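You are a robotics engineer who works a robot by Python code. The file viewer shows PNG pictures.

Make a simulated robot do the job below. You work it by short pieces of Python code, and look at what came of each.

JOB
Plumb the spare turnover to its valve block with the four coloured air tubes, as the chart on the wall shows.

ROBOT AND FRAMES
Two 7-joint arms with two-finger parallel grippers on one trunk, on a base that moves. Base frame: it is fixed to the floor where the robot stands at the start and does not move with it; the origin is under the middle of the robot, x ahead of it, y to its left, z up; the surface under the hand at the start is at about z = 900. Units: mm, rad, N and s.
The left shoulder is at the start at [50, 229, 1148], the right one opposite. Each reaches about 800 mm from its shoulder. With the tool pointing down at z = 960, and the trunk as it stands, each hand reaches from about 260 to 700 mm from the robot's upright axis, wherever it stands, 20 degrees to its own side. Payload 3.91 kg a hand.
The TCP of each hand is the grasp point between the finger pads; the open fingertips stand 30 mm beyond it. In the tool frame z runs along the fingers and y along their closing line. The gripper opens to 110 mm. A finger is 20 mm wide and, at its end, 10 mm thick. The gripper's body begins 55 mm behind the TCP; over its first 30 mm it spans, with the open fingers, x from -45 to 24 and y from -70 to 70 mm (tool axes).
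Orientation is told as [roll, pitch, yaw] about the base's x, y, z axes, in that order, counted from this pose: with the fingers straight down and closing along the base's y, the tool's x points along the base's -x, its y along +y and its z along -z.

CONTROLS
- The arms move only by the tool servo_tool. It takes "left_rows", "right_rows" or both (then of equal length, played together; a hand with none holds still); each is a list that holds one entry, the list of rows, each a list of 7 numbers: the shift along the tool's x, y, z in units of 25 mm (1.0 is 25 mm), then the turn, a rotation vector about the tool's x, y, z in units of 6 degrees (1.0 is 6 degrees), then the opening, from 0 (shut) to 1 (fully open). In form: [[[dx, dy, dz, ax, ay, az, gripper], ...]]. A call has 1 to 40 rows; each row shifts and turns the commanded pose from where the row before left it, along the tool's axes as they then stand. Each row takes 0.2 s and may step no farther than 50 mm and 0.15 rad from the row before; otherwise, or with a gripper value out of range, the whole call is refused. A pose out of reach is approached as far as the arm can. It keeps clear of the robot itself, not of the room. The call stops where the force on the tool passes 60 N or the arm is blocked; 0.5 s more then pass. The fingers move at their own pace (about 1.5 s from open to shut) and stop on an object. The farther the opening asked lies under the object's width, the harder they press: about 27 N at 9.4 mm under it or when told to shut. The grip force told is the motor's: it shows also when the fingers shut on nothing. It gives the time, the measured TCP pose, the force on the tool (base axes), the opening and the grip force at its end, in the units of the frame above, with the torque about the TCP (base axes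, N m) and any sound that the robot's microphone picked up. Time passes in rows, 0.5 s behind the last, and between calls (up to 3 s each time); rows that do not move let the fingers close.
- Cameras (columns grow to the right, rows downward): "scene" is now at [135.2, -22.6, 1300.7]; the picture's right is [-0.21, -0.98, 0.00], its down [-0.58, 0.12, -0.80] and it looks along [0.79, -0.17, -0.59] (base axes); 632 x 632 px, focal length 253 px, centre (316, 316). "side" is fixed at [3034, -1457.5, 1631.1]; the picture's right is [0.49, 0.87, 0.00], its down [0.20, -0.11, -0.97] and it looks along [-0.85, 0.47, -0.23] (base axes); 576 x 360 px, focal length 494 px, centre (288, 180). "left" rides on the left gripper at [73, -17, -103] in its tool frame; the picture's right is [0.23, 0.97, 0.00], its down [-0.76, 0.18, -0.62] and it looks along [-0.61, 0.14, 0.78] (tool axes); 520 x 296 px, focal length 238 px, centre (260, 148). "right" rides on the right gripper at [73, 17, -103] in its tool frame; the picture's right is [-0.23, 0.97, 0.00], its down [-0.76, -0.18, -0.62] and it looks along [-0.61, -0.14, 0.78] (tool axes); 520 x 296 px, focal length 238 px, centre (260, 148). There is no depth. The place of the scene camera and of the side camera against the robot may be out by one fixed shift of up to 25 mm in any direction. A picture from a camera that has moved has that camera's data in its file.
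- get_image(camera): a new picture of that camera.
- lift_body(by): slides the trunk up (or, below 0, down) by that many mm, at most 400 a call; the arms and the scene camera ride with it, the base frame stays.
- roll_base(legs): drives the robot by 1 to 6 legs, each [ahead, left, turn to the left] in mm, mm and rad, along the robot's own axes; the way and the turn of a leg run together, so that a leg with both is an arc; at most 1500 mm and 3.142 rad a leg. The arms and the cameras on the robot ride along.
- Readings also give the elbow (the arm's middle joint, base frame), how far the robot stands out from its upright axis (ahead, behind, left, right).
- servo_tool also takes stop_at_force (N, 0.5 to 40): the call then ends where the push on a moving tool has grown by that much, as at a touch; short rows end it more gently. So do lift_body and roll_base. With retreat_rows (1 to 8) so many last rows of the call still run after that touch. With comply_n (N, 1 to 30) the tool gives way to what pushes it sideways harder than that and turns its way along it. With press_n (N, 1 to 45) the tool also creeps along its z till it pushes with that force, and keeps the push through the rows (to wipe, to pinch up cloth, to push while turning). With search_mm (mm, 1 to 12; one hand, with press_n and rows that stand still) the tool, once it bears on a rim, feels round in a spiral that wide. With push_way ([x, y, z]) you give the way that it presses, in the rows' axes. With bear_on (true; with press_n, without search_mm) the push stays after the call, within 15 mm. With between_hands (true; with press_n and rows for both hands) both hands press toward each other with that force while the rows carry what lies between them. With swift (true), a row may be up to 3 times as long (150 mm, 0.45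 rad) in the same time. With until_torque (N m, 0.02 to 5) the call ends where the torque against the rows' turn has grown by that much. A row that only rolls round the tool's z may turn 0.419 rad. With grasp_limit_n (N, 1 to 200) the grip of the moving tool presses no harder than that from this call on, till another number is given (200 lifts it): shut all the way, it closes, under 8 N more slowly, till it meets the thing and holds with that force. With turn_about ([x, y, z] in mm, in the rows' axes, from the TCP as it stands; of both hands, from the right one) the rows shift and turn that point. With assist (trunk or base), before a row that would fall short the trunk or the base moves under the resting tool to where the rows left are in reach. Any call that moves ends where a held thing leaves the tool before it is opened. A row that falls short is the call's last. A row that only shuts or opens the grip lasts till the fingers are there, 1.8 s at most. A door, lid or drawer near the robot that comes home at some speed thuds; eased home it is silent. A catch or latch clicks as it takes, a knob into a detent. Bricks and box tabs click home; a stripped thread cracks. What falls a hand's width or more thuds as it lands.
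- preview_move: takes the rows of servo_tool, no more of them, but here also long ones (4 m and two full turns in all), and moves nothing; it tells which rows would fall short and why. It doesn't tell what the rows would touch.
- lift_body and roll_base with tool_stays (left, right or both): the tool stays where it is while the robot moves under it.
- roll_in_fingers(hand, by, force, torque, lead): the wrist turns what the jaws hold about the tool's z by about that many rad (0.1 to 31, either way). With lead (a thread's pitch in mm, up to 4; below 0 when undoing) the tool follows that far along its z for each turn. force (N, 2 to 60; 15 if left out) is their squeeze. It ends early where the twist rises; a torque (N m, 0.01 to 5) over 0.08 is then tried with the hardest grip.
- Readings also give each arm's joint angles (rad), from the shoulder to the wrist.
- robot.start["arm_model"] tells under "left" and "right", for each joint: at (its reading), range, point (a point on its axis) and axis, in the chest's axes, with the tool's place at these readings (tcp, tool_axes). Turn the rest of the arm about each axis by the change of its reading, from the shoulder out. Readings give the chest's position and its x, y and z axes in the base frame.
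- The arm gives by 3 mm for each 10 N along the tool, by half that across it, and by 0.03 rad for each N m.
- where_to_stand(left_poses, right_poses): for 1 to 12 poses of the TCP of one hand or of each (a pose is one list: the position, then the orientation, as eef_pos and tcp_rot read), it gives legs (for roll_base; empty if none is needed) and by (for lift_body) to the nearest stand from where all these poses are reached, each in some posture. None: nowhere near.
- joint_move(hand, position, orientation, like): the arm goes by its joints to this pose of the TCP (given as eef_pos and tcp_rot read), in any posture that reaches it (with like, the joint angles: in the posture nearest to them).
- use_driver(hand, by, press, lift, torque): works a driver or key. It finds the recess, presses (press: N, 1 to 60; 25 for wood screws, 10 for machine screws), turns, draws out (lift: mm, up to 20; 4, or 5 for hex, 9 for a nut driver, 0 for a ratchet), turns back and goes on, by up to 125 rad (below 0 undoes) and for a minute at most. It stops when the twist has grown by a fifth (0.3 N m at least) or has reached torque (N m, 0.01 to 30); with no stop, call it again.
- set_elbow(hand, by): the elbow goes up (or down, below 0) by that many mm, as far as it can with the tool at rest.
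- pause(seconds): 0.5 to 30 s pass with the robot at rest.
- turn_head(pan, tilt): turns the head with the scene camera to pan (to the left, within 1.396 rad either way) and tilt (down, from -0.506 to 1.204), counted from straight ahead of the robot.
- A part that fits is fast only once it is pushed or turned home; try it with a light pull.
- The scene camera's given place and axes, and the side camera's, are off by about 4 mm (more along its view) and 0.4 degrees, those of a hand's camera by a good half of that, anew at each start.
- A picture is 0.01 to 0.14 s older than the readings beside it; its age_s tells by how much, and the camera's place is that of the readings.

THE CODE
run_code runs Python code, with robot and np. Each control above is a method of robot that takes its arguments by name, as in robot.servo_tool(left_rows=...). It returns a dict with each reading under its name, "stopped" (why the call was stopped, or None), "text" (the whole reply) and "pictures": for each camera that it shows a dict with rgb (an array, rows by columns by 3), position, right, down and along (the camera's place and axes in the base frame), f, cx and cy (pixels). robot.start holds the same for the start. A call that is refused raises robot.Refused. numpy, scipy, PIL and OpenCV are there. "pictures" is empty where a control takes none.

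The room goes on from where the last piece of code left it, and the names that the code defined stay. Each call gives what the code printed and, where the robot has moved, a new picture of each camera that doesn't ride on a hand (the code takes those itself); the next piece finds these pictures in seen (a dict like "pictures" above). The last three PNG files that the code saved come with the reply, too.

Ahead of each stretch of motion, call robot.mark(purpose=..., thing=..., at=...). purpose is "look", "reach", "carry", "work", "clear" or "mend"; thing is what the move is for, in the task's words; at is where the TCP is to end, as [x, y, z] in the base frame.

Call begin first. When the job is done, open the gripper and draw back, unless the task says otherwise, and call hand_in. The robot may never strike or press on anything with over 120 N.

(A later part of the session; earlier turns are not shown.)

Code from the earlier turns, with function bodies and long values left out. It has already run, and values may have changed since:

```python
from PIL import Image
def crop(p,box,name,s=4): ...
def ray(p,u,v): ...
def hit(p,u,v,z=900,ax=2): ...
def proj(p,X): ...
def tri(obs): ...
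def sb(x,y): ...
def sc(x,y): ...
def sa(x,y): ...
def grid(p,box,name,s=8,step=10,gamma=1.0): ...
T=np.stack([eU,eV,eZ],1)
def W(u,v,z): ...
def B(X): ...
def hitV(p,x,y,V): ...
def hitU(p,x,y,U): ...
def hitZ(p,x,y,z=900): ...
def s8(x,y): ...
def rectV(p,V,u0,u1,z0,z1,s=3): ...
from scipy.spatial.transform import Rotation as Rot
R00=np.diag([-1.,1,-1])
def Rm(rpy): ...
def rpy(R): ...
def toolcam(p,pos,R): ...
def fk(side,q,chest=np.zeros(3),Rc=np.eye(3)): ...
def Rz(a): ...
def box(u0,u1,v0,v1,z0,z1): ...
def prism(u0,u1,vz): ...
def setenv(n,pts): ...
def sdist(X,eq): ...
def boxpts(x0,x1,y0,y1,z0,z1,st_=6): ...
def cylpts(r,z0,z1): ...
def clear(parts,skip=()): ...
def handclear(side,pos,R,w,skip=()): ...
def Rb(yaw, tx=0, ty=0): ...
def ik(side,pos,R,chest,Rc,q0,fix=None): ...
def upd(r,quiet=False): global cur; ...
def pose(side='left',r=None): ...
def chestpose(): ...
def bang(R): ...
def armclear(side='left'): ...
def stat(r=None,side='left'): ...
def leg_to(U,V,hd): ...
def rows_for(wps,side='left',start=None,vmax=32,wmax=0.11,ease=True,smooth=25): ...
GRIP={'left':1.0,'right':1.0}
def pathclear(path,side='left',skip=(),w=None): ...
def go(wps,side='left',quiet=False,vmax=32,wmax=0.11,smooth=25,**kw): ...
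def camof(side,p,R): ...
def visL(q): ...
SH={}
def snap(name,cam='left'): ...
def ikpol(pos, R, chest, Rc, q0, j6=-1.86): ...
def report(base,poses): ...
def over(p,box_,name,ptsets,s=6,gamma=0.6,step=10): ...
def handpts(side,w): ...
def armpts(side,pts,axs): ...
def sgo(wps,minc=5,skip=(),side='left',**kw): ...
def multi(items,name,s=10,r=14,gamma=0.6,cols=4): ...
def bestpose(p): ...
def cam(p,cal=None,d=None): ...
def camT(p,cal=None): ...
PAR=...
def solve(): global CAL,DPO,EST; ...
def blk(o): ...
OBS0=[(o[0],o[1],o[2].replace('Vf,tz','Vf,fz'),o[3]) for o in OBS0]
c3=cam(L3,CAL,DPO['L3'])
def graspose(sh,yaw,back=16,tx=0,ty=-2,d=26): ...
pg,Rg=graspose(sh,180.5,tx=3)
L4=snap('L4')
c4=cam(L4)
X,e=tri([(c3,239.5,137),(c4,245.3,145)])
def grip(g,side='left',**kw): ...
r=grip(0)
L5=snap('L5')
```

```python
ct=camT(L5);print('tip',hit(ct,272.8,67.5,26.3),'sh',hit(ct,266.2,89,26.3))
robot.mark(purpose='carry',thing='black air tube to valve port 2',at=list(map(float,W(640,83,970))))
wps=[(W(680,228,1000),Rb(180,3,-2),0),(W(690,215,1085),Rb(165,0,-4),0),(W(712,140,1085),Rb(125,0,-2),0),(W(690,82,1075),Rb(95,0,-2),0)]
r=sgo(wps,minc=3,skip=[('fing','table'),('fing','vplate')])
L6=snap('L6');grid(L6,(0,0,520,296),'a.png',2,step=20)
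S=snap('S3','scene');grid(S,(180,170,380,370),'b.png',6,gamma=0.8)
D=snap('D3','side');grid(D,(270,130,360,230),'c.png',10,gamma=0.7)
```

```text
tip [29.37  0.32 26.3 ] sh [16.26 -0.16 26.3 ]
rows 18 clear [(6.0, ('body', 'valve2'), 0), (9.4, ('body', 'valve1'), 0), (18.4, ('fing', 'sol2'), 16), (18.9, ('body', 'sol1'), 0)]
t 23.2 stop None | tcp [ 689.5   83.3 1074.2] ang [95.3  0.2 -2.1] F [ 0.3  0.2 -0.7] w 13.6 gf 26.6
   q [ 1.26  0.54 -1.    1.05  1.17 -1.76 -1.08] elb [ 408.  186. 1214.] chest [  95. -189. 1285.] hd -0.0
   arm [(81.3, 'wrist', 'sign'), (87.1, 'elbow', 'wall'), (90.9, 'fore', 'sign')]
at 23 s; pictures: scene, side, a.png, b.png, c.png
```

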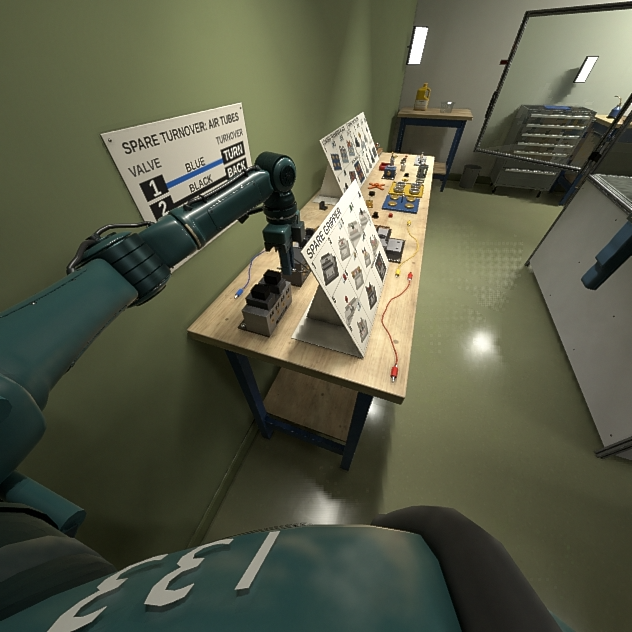

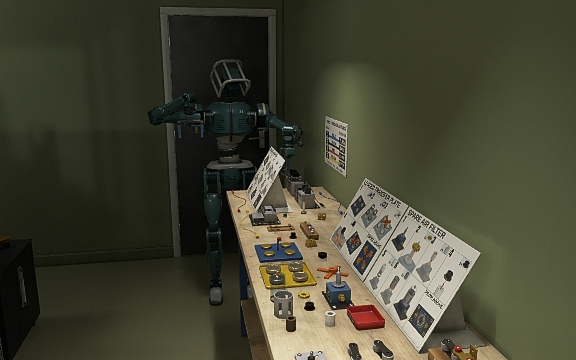

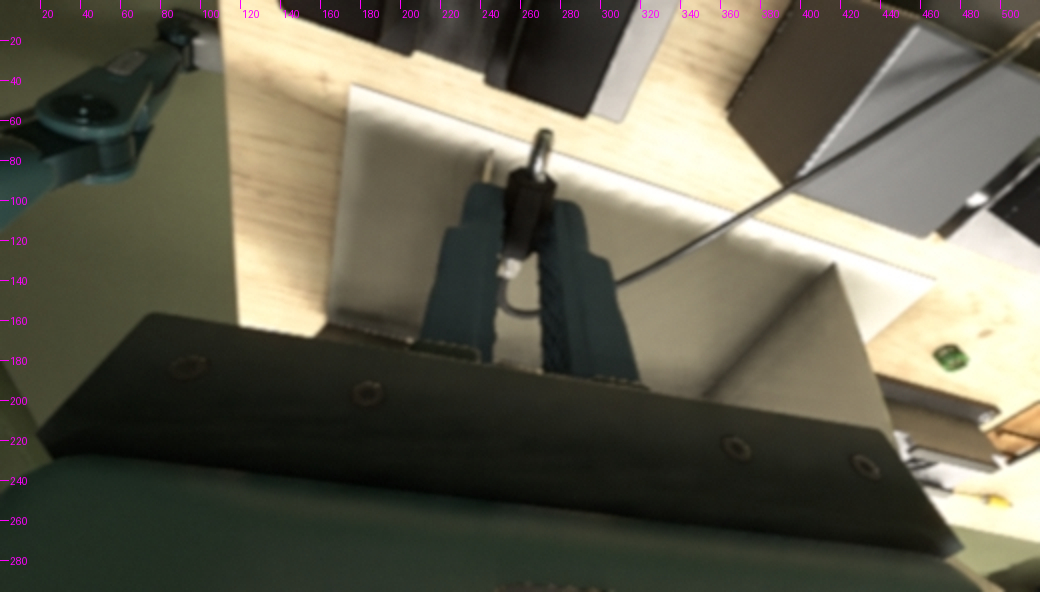

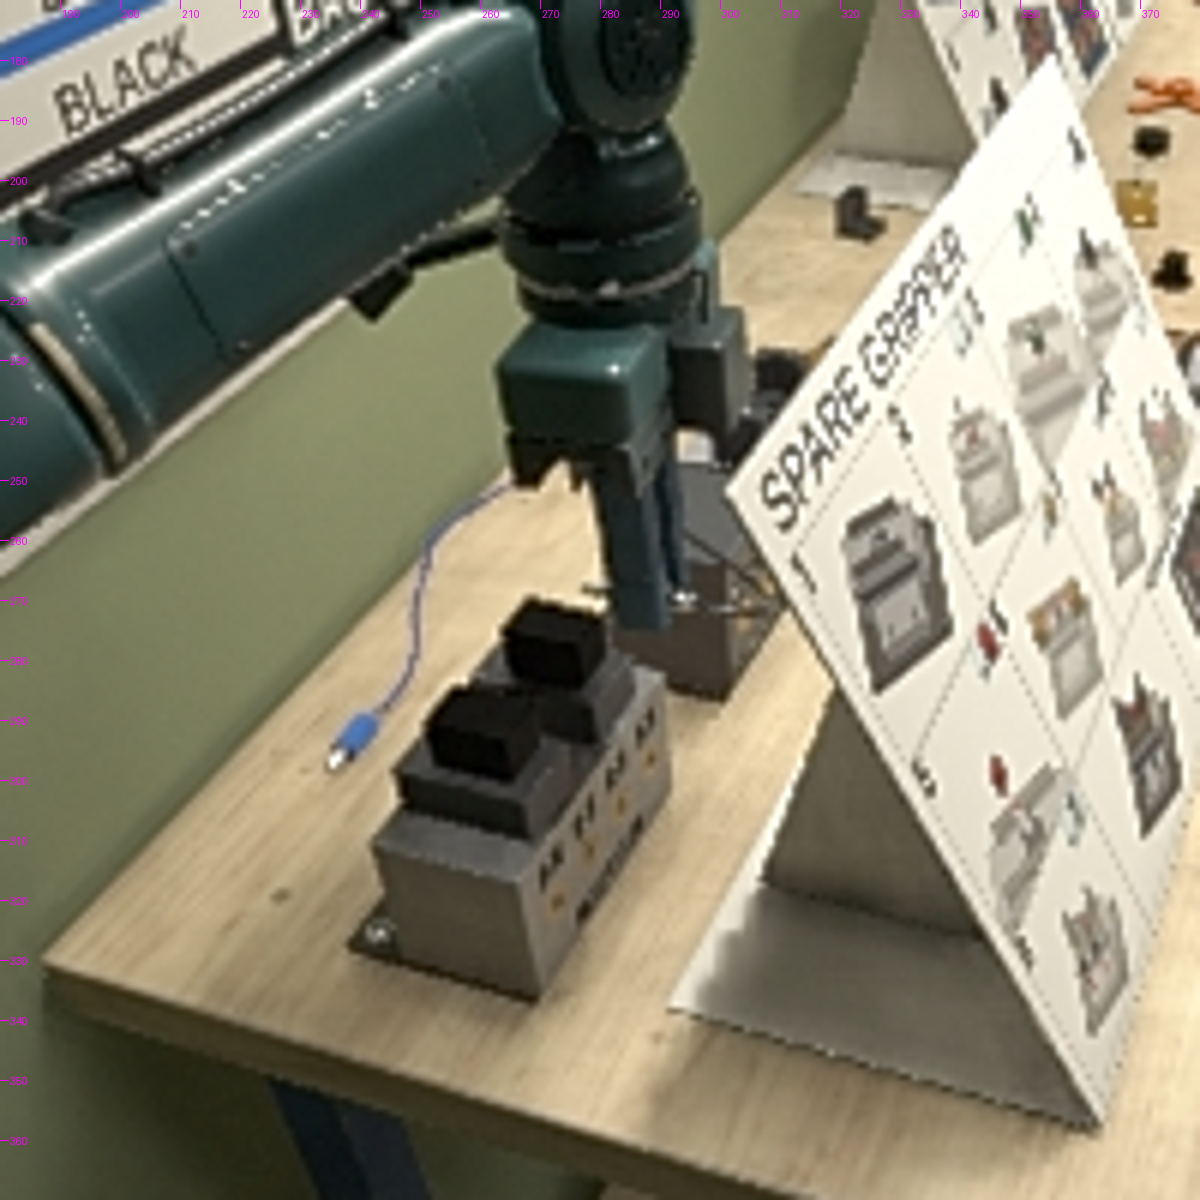

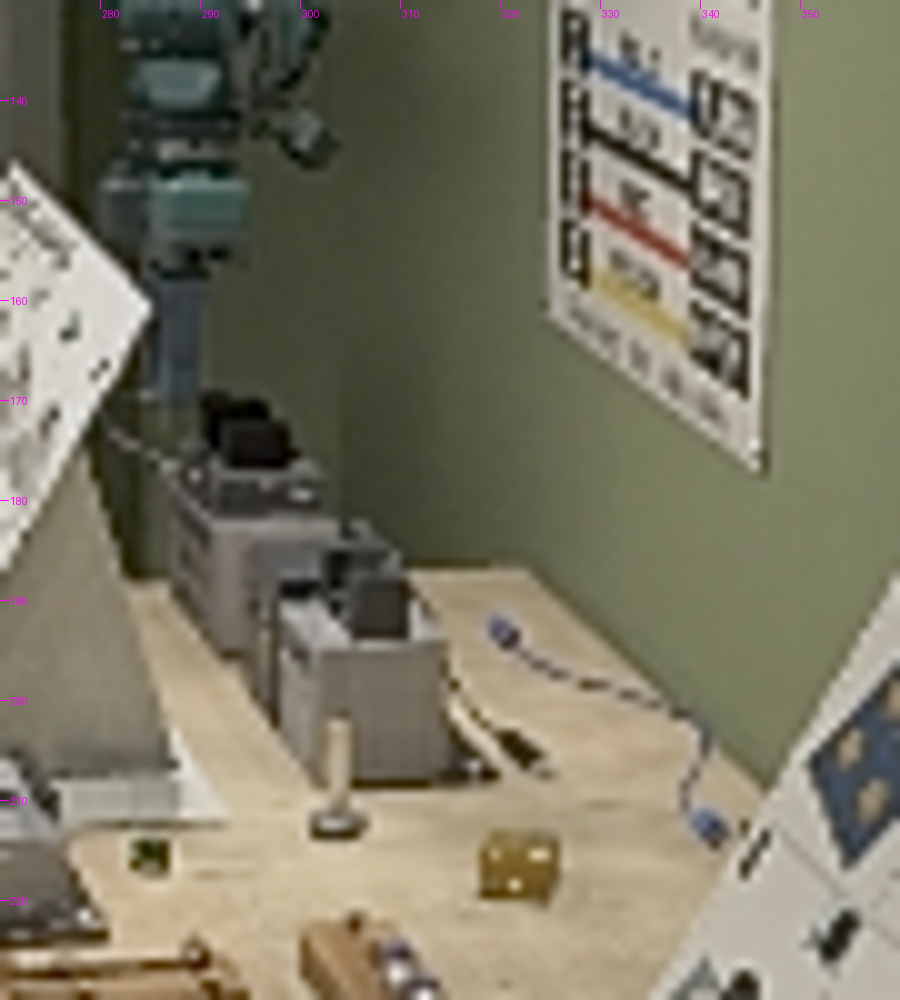

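```python
robot.mark(purpose='mend',thing='black air tube, off the turnover',at=list(map(float,W(660,222,1010))))
wps=[(W(672,130,1075),Rb(130,0,-4),0),(W(655,215,1068),Rb(178,0,-8),0),(W(655,226,1005),Rb(185,0,-6),0)]
r=sgo(wps,minc=3)
def views(tag,sb_=(180,170,380,370)):
    L=snap('L'+tag);grid(L,(0,0,520,296),'a.png',2,step=20)
    S=snap('S'+tag,'scene');grid(S,sb_,'b.png',5,gamma=0.8)
    D=snap('D'+tag,'side');grid(D,(270,150,360,230),'c.png',10,gamma=0.7)
    return L,S,D
L,S,D=views('7')
```

```text
rows 17 clear [(13.7, ('fing', 'sol1'), 10), (14.2, ('fing', 'sol2'), 10), (21.6, ('body', 'sign'), 0), (30.2, ('body', 'sol1'), 16)]
t 27.0 stop None | tcp [ 657.2  225.2 1003.6] ang [184.7  -0.3  -6. ] F [-0.3 -0.2 -1.5] w 13.6 gf 26.7
   q [ 0.98  0.81 -0.79  1.15  1.04 -1.58  0.24] elb [ 339.  254. 1170.] chest [  95. -190. 1283.] hd -0.0
   arm [(19.3, 'elbow', 'wall'), (27.4, 'fore', 'wall'), (43.4, 'fore', 'chart')]
at 27 s; pictures: scene, side, a.png, b.png, c.png
```

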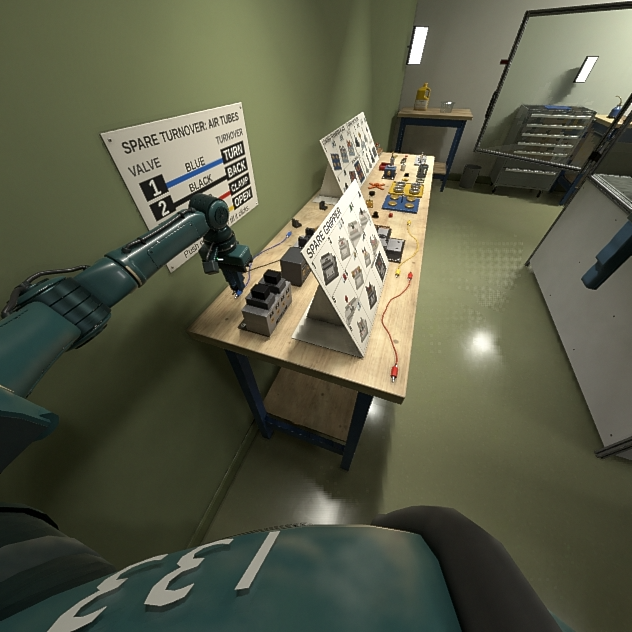

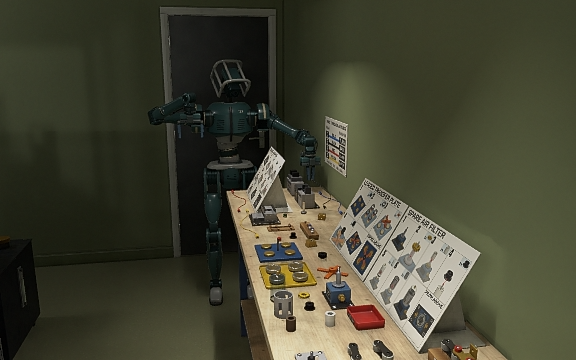

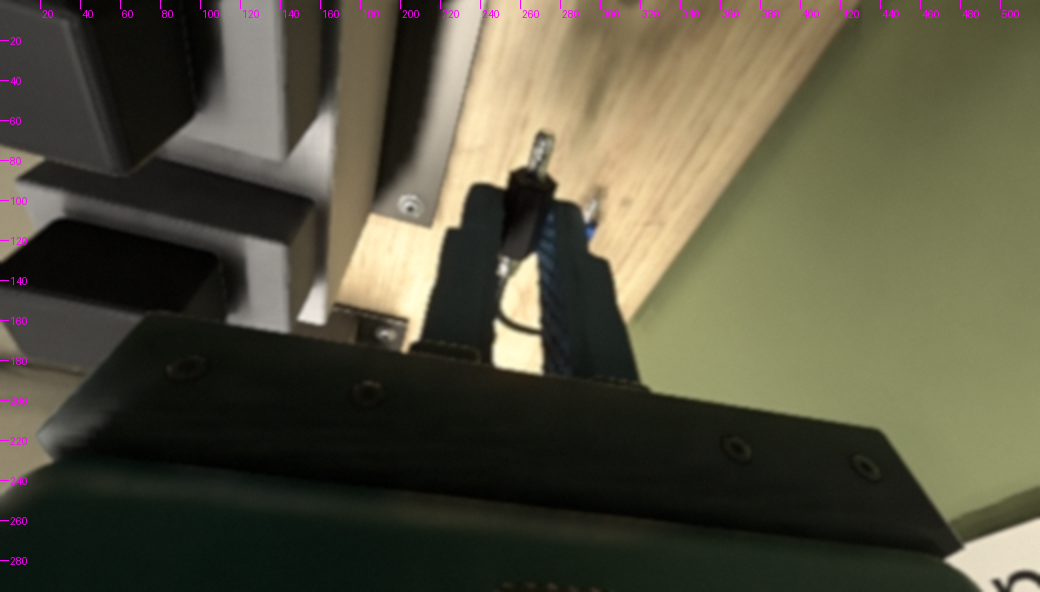

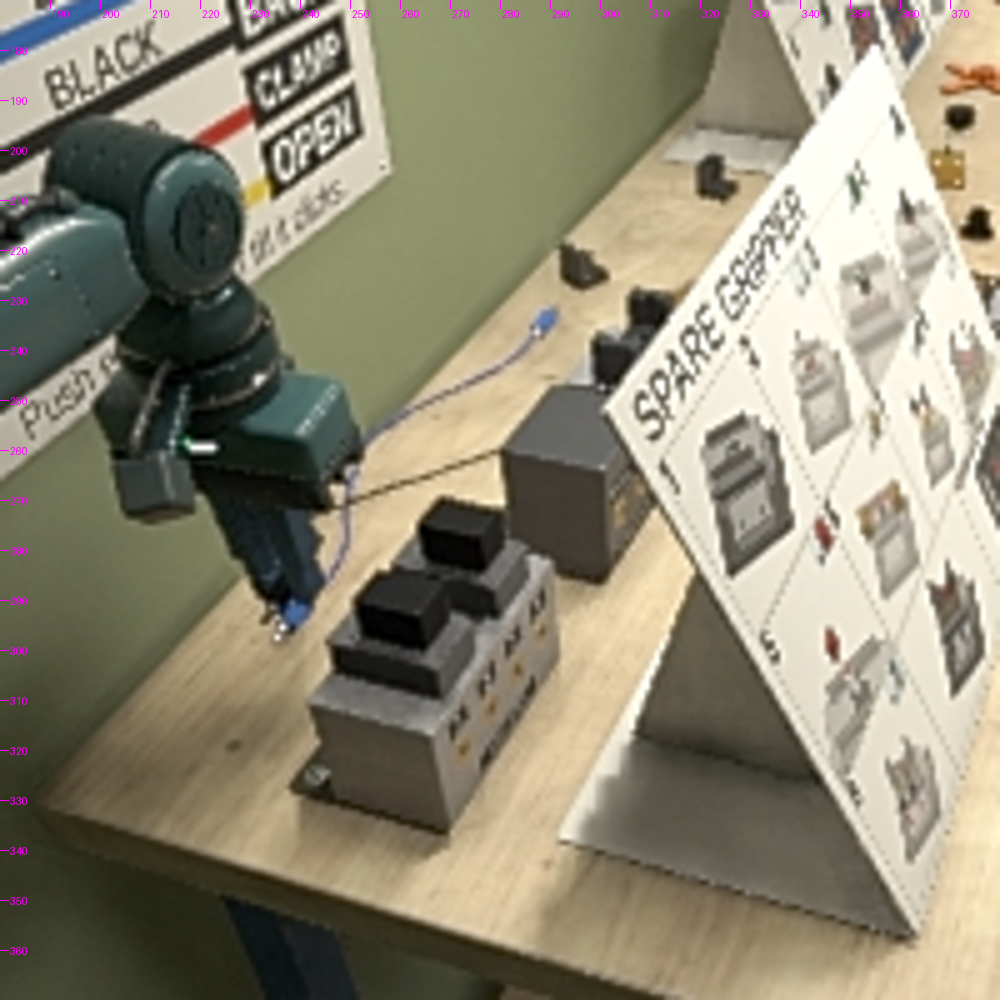

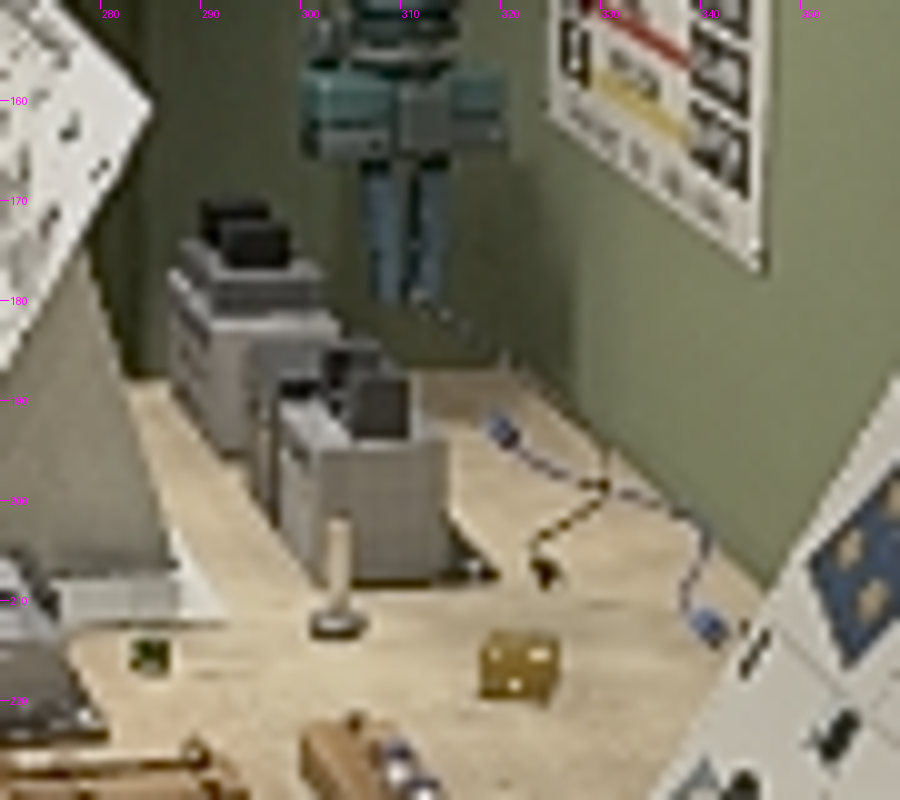

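```python
L7=SH['L7'];c6=cam(L6);c7=cam(L7)
print('tu plate corner',hitZ(c7,203.5,159,906),'tu rear foot',hitZ(c7,178,155,906),'tu front foot',hitZ(c6,363,60,901))
for z in(985,992):print(z,hitZ(c6,396,90,z),hitZ(c6,458,14,z),hitZ(c6,465,119,z))
print('g2',hitZ(c6,417,131,902),'plate far',hitZ(c6,468,139,902),'plate near',hitZ(c6,175,42,902),'g1',hitZ(c6,245,73,902))
S3=SH['S3'];print(hitU(S3,180+727/6,170+563/6,790),hitZ(S3,180+725/6,170+700/6,900))
def Rl(yaw,lv=0,lu=0):
    # tool down with its x at yaw; wrist leaned by lv deg toward +V and lu deg toward +U
    return T@Rot.from_rotvec(np.radians([-lv,lu,0])).as_matrix()@Rz(np.radians(yaw+180))@R00
print(bang(Rl(90,2)),bang(Rl(180,3,-2)))
grid(L6,(340,0,520,160),'a.png',6,gamma=0.7)
```

```text
tu plate corner [796.87 196.02 906.  ] tu rear foot [799.68 166.13 906.  ] tu front foot [807.05  98.69 901.  ]
985 [805.77 103.83 985.  ] [807.87 166.22 985.  ] [887.04  99.84 985.  ]
992 [800.6  105.84 992.  ] [802.63 165.94 992.  ] [878.87 102.01 992.  ]
g2 [937.33  36.85 902.  ] plate far [1017.17   48.9   902.  ] plate near [599.99  50.1  902.  ] g1 [682.77  40.75 902.  ]
[790.   100.85 993.69] [796.95 109.16 900.  ]
[90. -0. -2.] [180.05   3.    -2.  ]
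at 27 s; pictures: a.png
```

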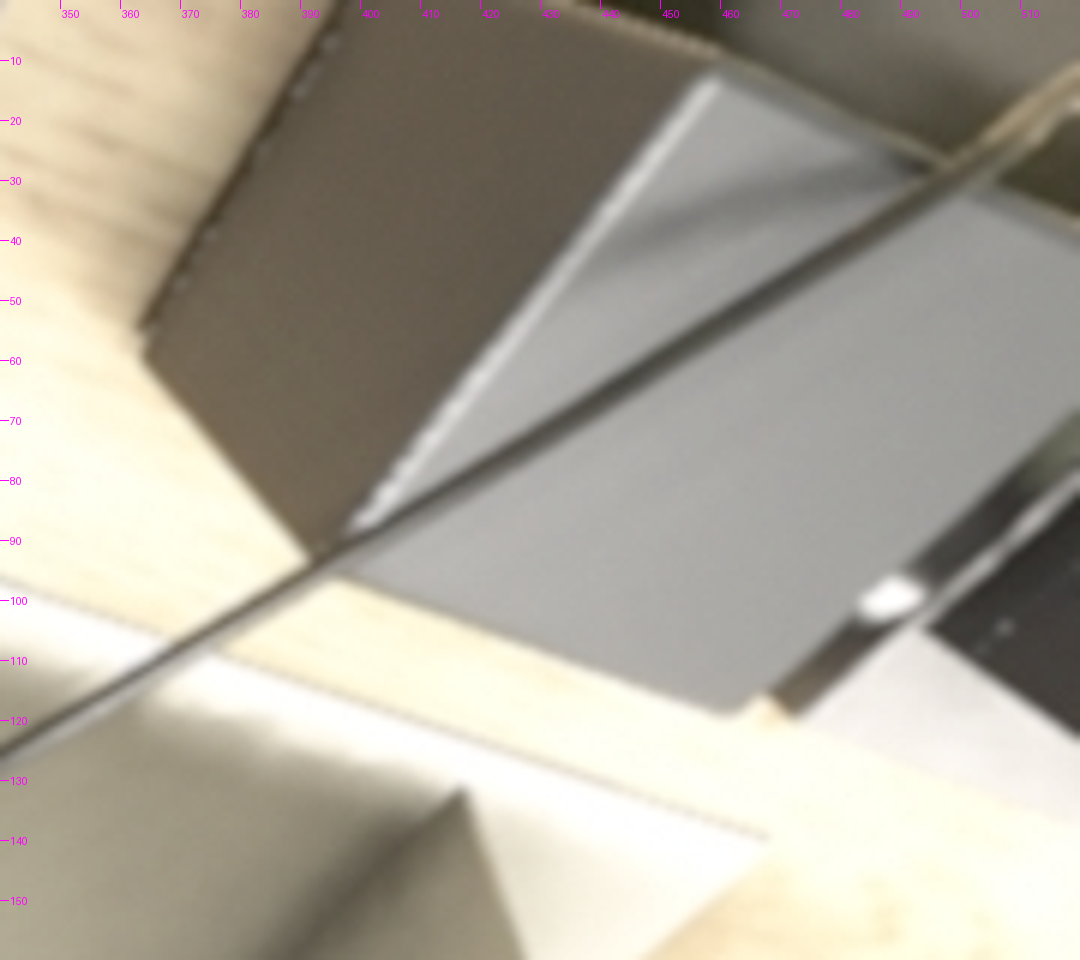

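```python
setenv('tu',box(797,881,99,167,900,994));setenv('tu2',box(886,990,99,167,900,982));setenv('jaws',box(895,985,118,153,980,1016));setenv('tplate',box(796,990,100,197,900,906))
setenv('g1',prism(681,687,[(-143,900),(41,900),(-20,1115)]));setenv('g2',prism(934,942,[(-143,900),(40,900),(-20,1115)]))
HOLD={'left':True,'right':False}
_hp=handpts
def handpts(side,w):
    d=_hp(side,w)
    if HOLD[side]: d['plug']=np.vstack([boxpts(-8,16,-7,7,19,33,4),boxpts(16,30,-3,3,23,29,4),boxpts(-20,-8,-3,3,23,29,4)])
    return d
robot.mark(purpose='carry',thing='black air tube to valve port 2',at=list(map(float,W(640,83,970))))
wps=[(W(755,212,984),Rl(200,0,-3),0),(W(764,165,982),Rl(212,0,-3),0),(W(764,105,982),Rl(205,1,-2),0),(W(752,70,982),Rl(190,3,-1),0),(W(715,68,982),Rl(178,3,0),0)]
p_,R_=pose();rows,path=rows_for(wps,start=(p_+W(65,0,0),R_,0));print(pathclear(path))
report((160,-190,0),[(str(i),w[0],w[1]) for i,w in enumerate(wps)])
```

```text
[(6.8, ('body', 'sol2'), 9), (7.3, ('plug', 'vb'), 3), (7.5, ('fing', 'vb'), 9), (10.7, ('fing', 'valve2'), 10), (12.7, ('plug', 'tu'), 5)]
BASE (160, -190, 0)
  0 [ 0.99  0.54 -0.5   0.85  0.71 -1.66  0.32] (np.float64(0.0), [446.0, 190.0, 1148.0], [(75.1, 'wrist', 'chart'), (76.0, 'fore', 'chart')]) | wider ([445.0, 216.0, 1182.0], [(55.9, 'elbow', 'wall'), (56.2, 'fore', 'chart')])
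  1 [ 0.98  0.46 -0.5   0.88  0.67 -1.67  0.61] (np.float64(0.0), [455.0, 167.0, 1141.0], [(74.1, 'fore', 'sol1'), (82.0, 'fore', 'sol2')]) | wider ([455.0, 198.0, 1176.0], [(74.4, 'elbow', 'wall'), (74.5, 'elbow', 'chart')])
  2 [ 0.97  0.37 -0.5   0.93  0.64 -1.72  0.59] (np.float64(0.0), [461.0, 141.0, 1131.0], [(43.5, 'wrist', 'sign'), (52.5, 'fore', 'sign')]) | wider ([464.0, 176.0, 1168.0], [(41.1, 'wrist', 'sign'), (55.9, 'fore', 'sign')])
  3 [ 0.93  0.34 -0.5   1.02  0.66 -1.77  0.41] (np.float64(0.0), [457.0, 133.0, 1120.0], [(21.4, 'wrist', 'sign'), (31.9, 'fore', 'sign')]) | wider ([463.0, 173.0, 1161.0], [(19.4, 'wrist', 'sign'), (35.2, 'fore', 'sign')])
  4 [ 0.82  0.41 -0.5   1.25  0.72 -1.85  0.29] (np.float64(0.0), [433.0, 154.0, 1100.0], [(18.4, 'wrist', 'sign'), (34.2, 'fore', 'sign')]) | wider ([441.0, 200.0, 1152.0], [(15.8, 'wrist', 'sign'), (37.5, 'fore', 'sign')])
at 27 s; pictures: none, as the robot has not moved
```

```python
r=upd(robot.roll_base(legs=[leg_to(160,-190,0)]))
r=sgo(wps,minc=4,vmax=24)
L,S,D=views('8',(160,190,380,400))
```

```text
t 28.5 stop None | tcp [ 721.8  224.1 1004.3] ang [184.7  -0.2  -6. ] F [-0.5  0.2  0.4] w 13.6 gf 26.9
   q [ 0.98  0.81 -0.79  1.15  1.05 -1.58  0.24] elb [ 402.  254. 1171.] chest [ 159. -190. 1285.] hd -0.0
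rows 13 clear [(6.8, ('body', 'sol2'), 10), (7.0, ('plug', 'vb'), 7), (7.5, ('fing', 'vb'), 10), (10.7, ('fing', 'valve2'), 11)]
t 31.6 stop None | tcp [714.2  69.7 981.3] ang [177.9   3.    0.2] F [-0.4  0.3  0.3] w 13.6 gf 26.9
   q [ 0.97  0.57 -0.87  1.24  1.04 -1.69  0.42] elb [ 437.  191. 1144.] chest [ 160. -191. 1283.] hd -0.0
   arm [(16.9, 'wrist', 'sign'), (37.6, 'fore', 'sign'), (62.5, 'wrist', 'g1')]
at 32 s; pictures: scene, side, a.png, b.png, c.png
```

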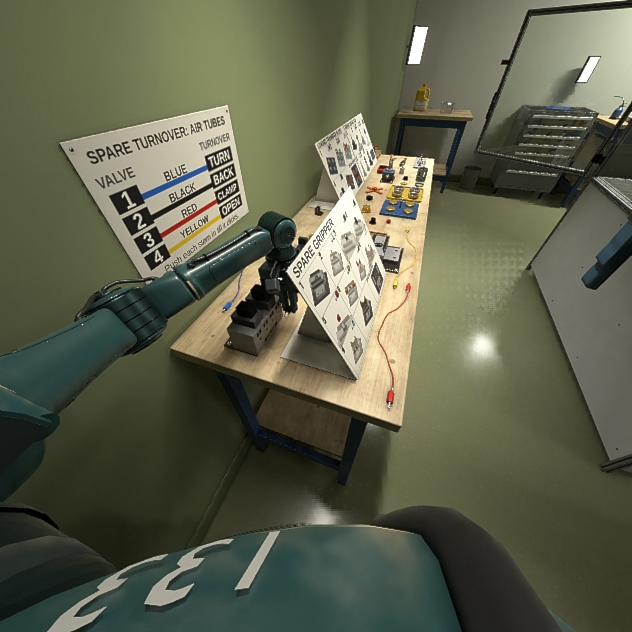

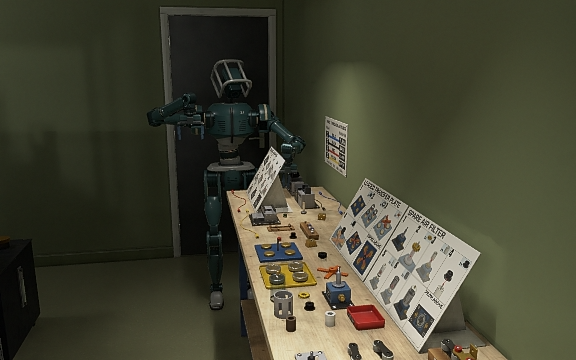

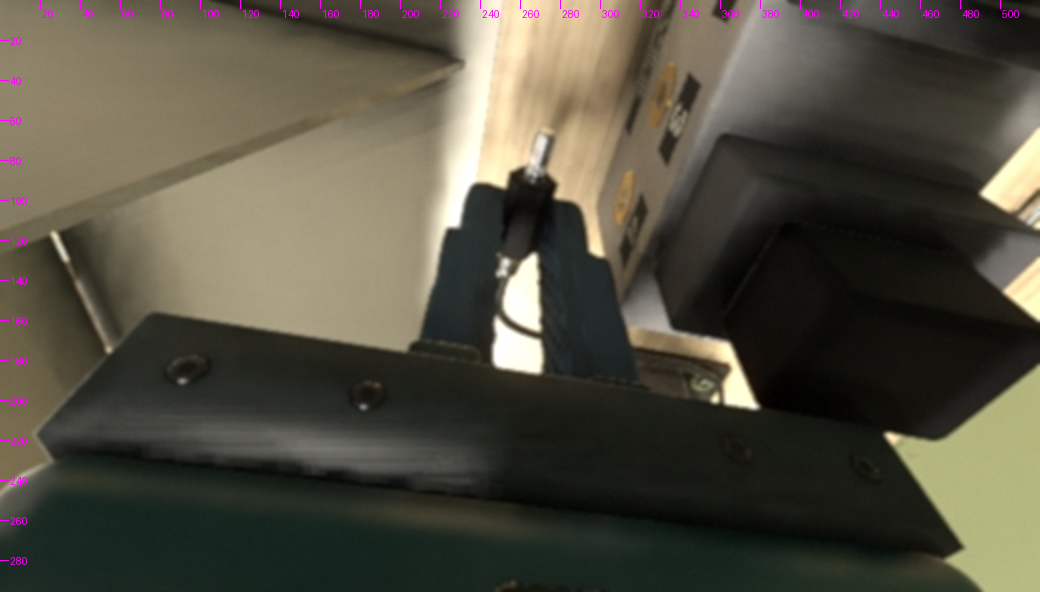

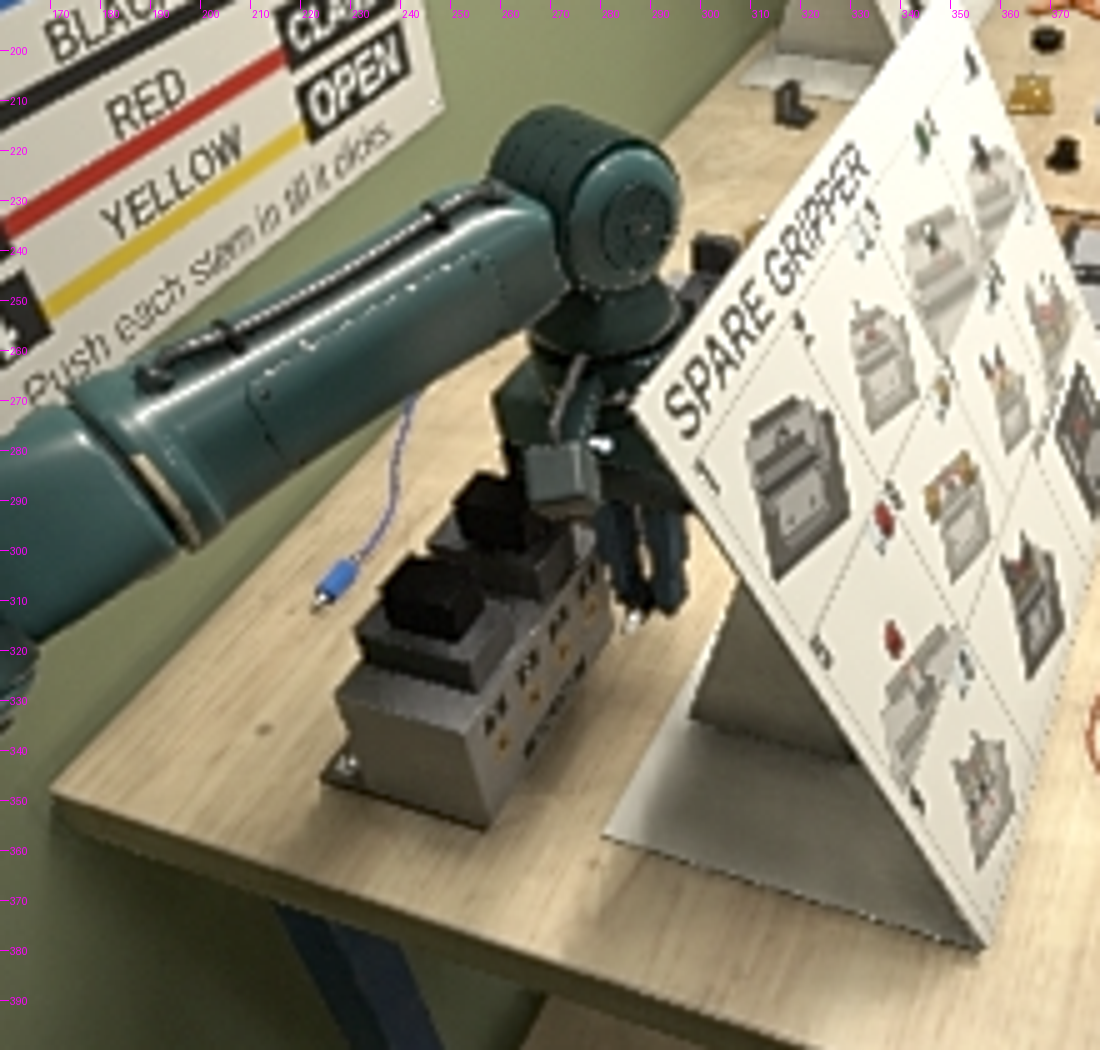

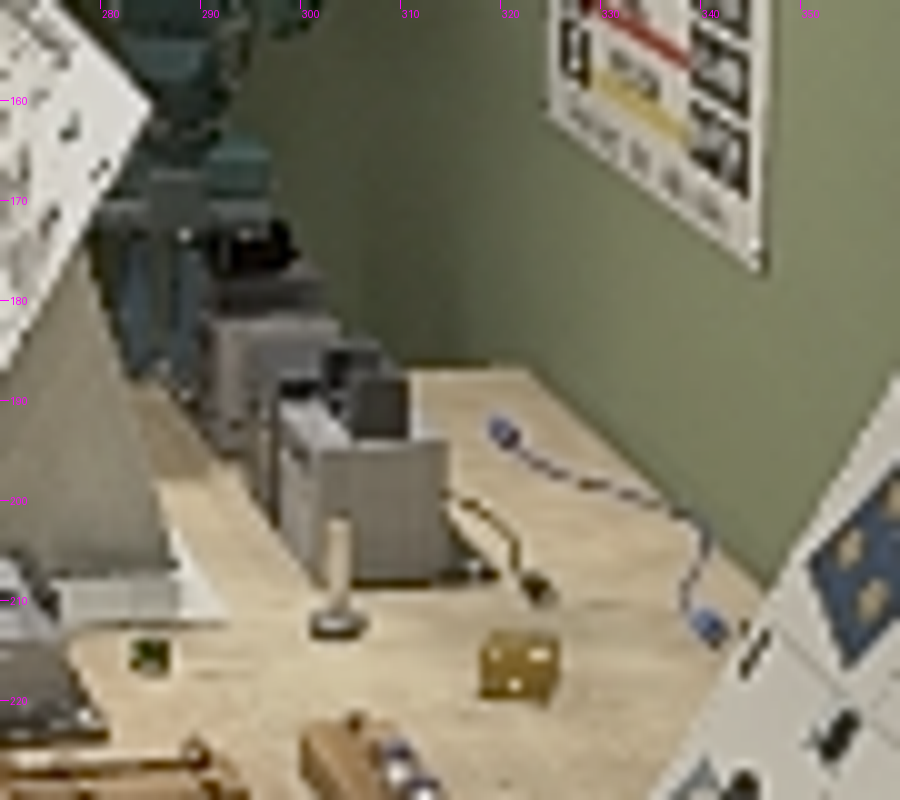

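```python
L8=SH['L8'];grid(L8,(280,0,480,170),'a.png',7,gamma=0.6)
Image.fromarray(rectV(cam(L8),98.3,630,750,890,1000,8)).save('b.png')
grid(L8,(230,50,300,150),'c.png',9,gamma=0.6)
```

```text
at 32 s; pictures: a.png, b.png, c.png
```

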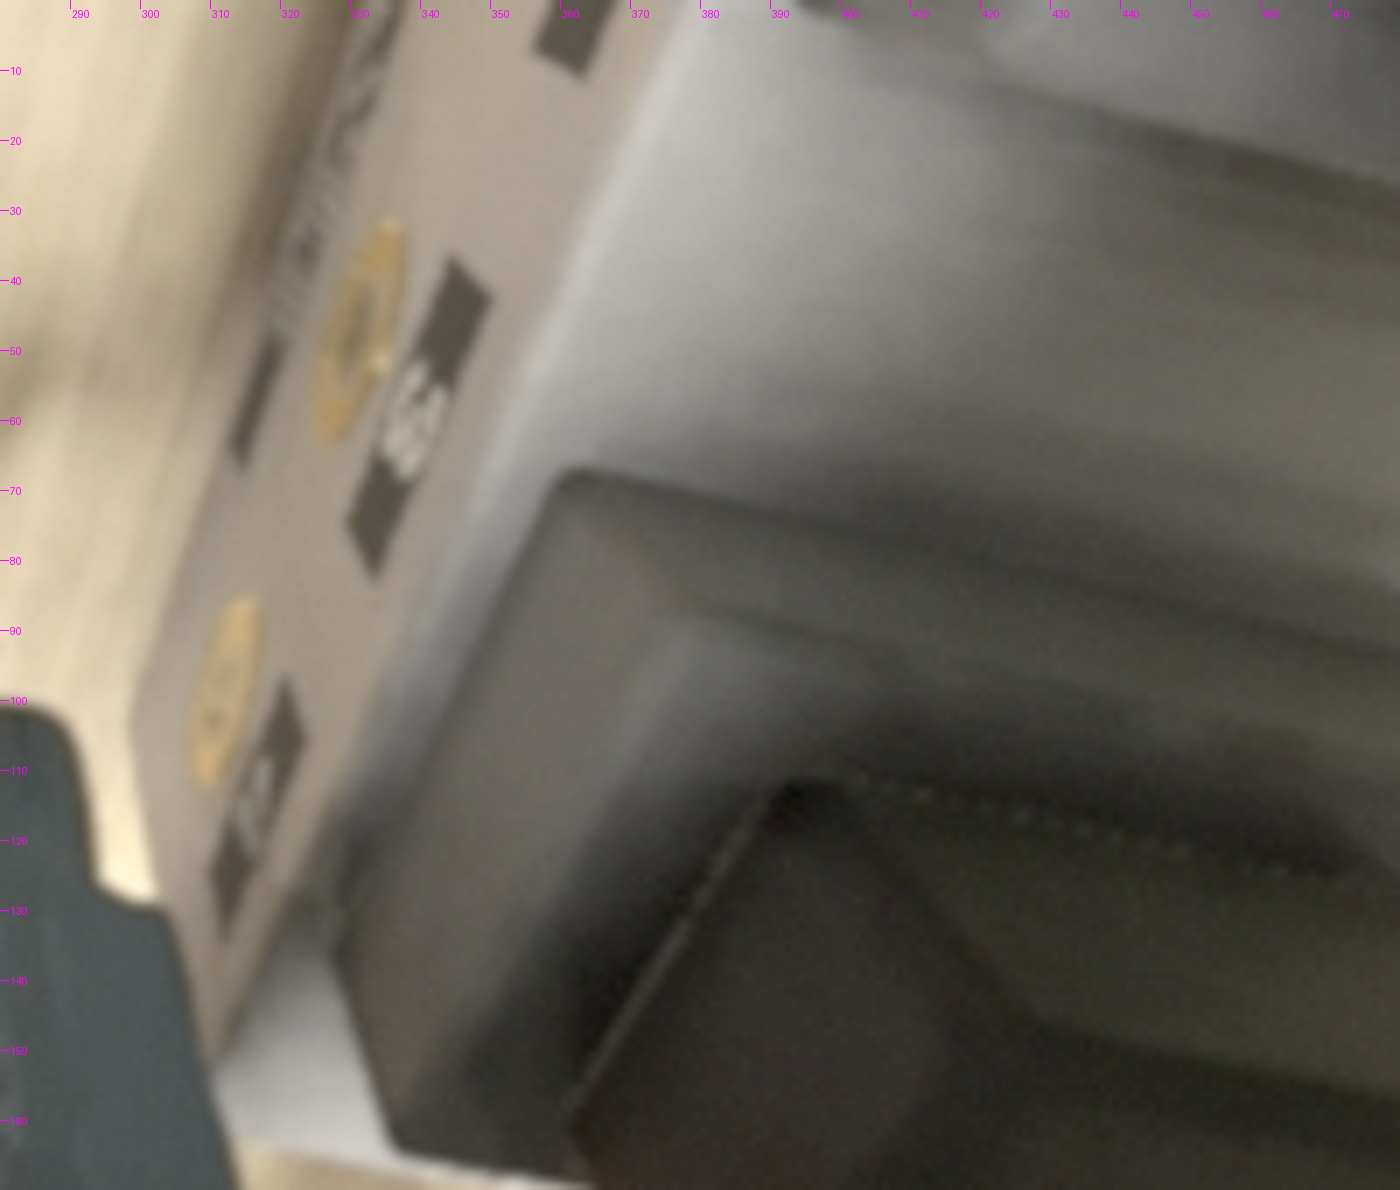

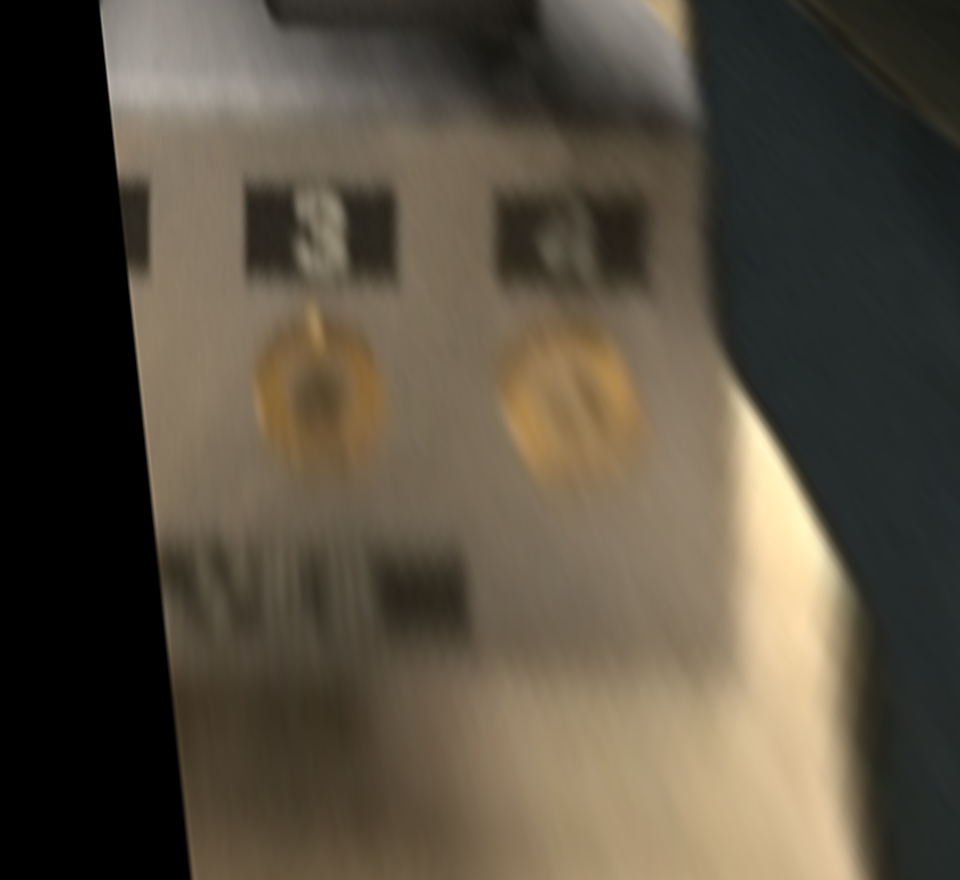

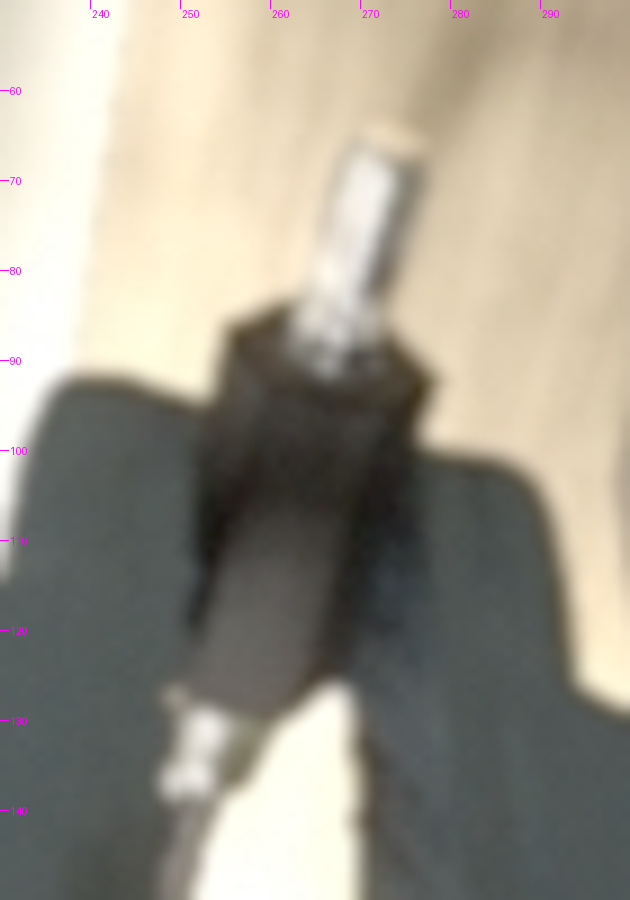

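```python
PAR.update(vU3=708.,lz=964.,lw=10.,lh=6.)
OBS0+=[('L8',(331.2,47.3),'pU+2*pd,Vf,pz',.4),('L8',(312.3,99),'pU+3*pd,Vf,pz',.4),('L8',(361,66),'vU2,vV0,bz',1),('L8',(336.3,164),'vU3,vV0,vz',.8),('L8',(327.5,137),'vU3,vV0,bz',.8),('L8',(310.5,152),'bU1,Vf,bz',1),('L8',(298,102),'bU1,Vf,fz',1.2),('L8',(232,32),'gU,gV,tz+2',1.2),
('L2',(219.5,127),'vU3,vV0,vz',1),
('L8',(344.3,36),'pU+2*pd-lw,Vf,lz-lh',.5),('L8',(350.5,42.5),'pU+2*pd-lw,Vf,lz+lh',.5),('L8',(329.2,74.5),'pU+2*pd+lw,Vf,lz-lh',.5),('L8',(333.5,83),'pU+2*pd+lw,Vf,lz+lh',.5),('L8',(356,7),'pU+pd+lw,Vf,lz-lh',.5),('L8',(363,11.5),'pU+pd+lw,Vf,lz+lh',.5),
('L1',(246.8,133.3),'pU-lw,Vf,lz-lh',.5),('L1',(245.5,144.3),'pU-lw,Vf,lz+lh',.5),('L1',(230.7,141),'pU+lw,Vf,lz-lh',.5),('L1',(228.8,151.6),'pU+lw,Vf,lz+lh',.5),
('L7',(143,80),'vU1,vV1,vz',.8),('L7',(143.5,122),'vU2,vV1,vz',1),('L7',(157,99),'vU2,vV1,bz',1),('L7',(145,166),'vU3,vV1,vz',1),('L7',(162.5,162.5),'bU1,bV1,bz',1)]
OBS0=[o for o in OBS0 if o[1]!=(259,146)]
OBS=[blk(o) for o in OBS0];solve()
```

```text
cal [ 0.18 -0.55  0.38] [-0.19  0.14  0.04] sd [0.73 0.54 1.02] cost 39.87243681061008
{'xw': (9.6, 0.2), 'dw': (1.3, 0.3), 'Vf': (99.7, 0.8), 'pU': (608.2, 0.6), 'pd': (32.1, 0.2), 'pz': (943.2, 1.1), 'vU0': (605.0, 0.7), 'vU1': (643.4, 0.7), 'vU2': (668.9, 0.7), 'vV0': (104.5, 0.6), 'vV1': (164.0, 0.6), 'bz': (980.3, 1.0), 'vz': (1001.3, 1.0), 'bU0': (583.3, 0.9), 'bU1': (725.2, 1.1), 'bV1': (168.2, 1.1), 'tz': (899.1, 1.2), 'cU': (534.6, 1.2), 'cV': (328.5, 1.8), 'kU': (604.2, 0.9), 'kV': (248.1, 0.8), 'gU': (685.3, 0.9), 'gV': (38.9, 0.9), 'sU': (612.2, 0.7), 'sV': (114.6, 0.7), 'sV1': (150.6, 1.0), 'sz': (1023.5, 1.3), 'sU1': (639.1, 1.0), 'sU2': (678.9, 1.0), 'by': (-0.3, 0.2), 'ro': (0.1, 0.7), 'fz': (906.0, 1.8), 'vU3': (707.4, 0.9), 'lz':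 (964.2, 1.0), 'lw': (9.8, 0.1), 'lh': (5.9, 0.2)}
  res ('L8', (310.5, 152), 'bU1-((Vf)-102)*by/57.3,Vf+((bU1)-660)*by/57.3,bz', 1) [-2.07  7.99]
at 32 s; pictures: none, as the robot has not moved
```

```python
VP=[np.array([608.3+32*i,99.8-0.15*i,943.8]) for i in range(4)]
def tipose(tip,R,tt): return W(*tip)-R@np.array(tt)
TT=np.array([30.2,0.3,25.8]);Ri=Rl(90,2)
pre=tipose(VP[1]-[0,4,0],Ri,TT);print(B(pre))
wps=[(W(668,67,981),Rl(160,3,0),0),(W(643,64,981),Rl(112,3.5,0),0),(pre+W(0,-1,3),Rl(92,2.5),0),(pre,Ri,0)]
r=sgo(wps,minc=2,vmax=22)
L,S,D=views('9',(160,190,380,400))
```

```text
[640.    66.37 970.64]
rows 16 clear [(1.2, ('body', 'g1'), 3), (3.5, ('plug', 'vb'), 15), (5.5, ('body', 'sol2'), 11), (6.2, ('fing', 'vb'), 0)]
Traceback (most recent call last):
  File "code31", line 7, in <module>
    r=sgo(wps,minc=2,vmax=22)
  File "code15", line 5, in sgo
    if pc[0][0]<minc: raise RuntimeError('too close')
                      ^^^^^^^^^^^^^^^^^^^^^^^^^^^^^^^
RuntimeError: too close
at 32 s; pictures: none, as the robot has not moved
```

```python
def handpts(side,w):
    d=_hp(side,w)
    d['body']=np.vstack([boxpts(-25,24,-56,56,-105,-55),boxpts(-45,-24,-28,28,-112,-55)])
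    if HOLD[side]: d['plug']=np.vstack([boxpts(-8,16,-7,7,19,33,4),boxpts(16,30,-3,3,23,29,4),boxpts(-20,-8,-3,3,23,29,4)])
    return d
wps=[(W(655,68,982),Rl(165,3,0),0),(W(640,65,981),Rl(112,3.5,0),0),(pre+W(0,-1,3),Rl(92,2.5),0),(pre,Ri,0)]
r=sgo(wps,minc=2,vmax=22)
L,S,D=views('9',(160,190,380,400))
```

```text
rows 16 clear [(3.5, ('plug', 'vb'), 15), (5.8, ('body', 'sol2'), 11), (6.2, ('fing', 'vb'), 0), (7.2, ('body', 'sol1'), 3)]
t 35.1 stop None | tcp [639.9  65.3 972.4] ang [90.2 -0.2 -1.8] F [-0.4 -0.6 -0.2] w 13.6 gf 27.0
   q [ 0.9   0.79 -1.    1.63  1.14 -1.62 -0.88] elb [ 396.  247. 1149.] chest [ 160. -191. 1283.] hd -0.0
   arm [(9.9, 'wrist', 'sign'), (27.7, 'elbow', 'wall'), (42.1, 'fore', 'sign')]
at 35 s; pictures: scene, side, a.png, b.png, c.png
```

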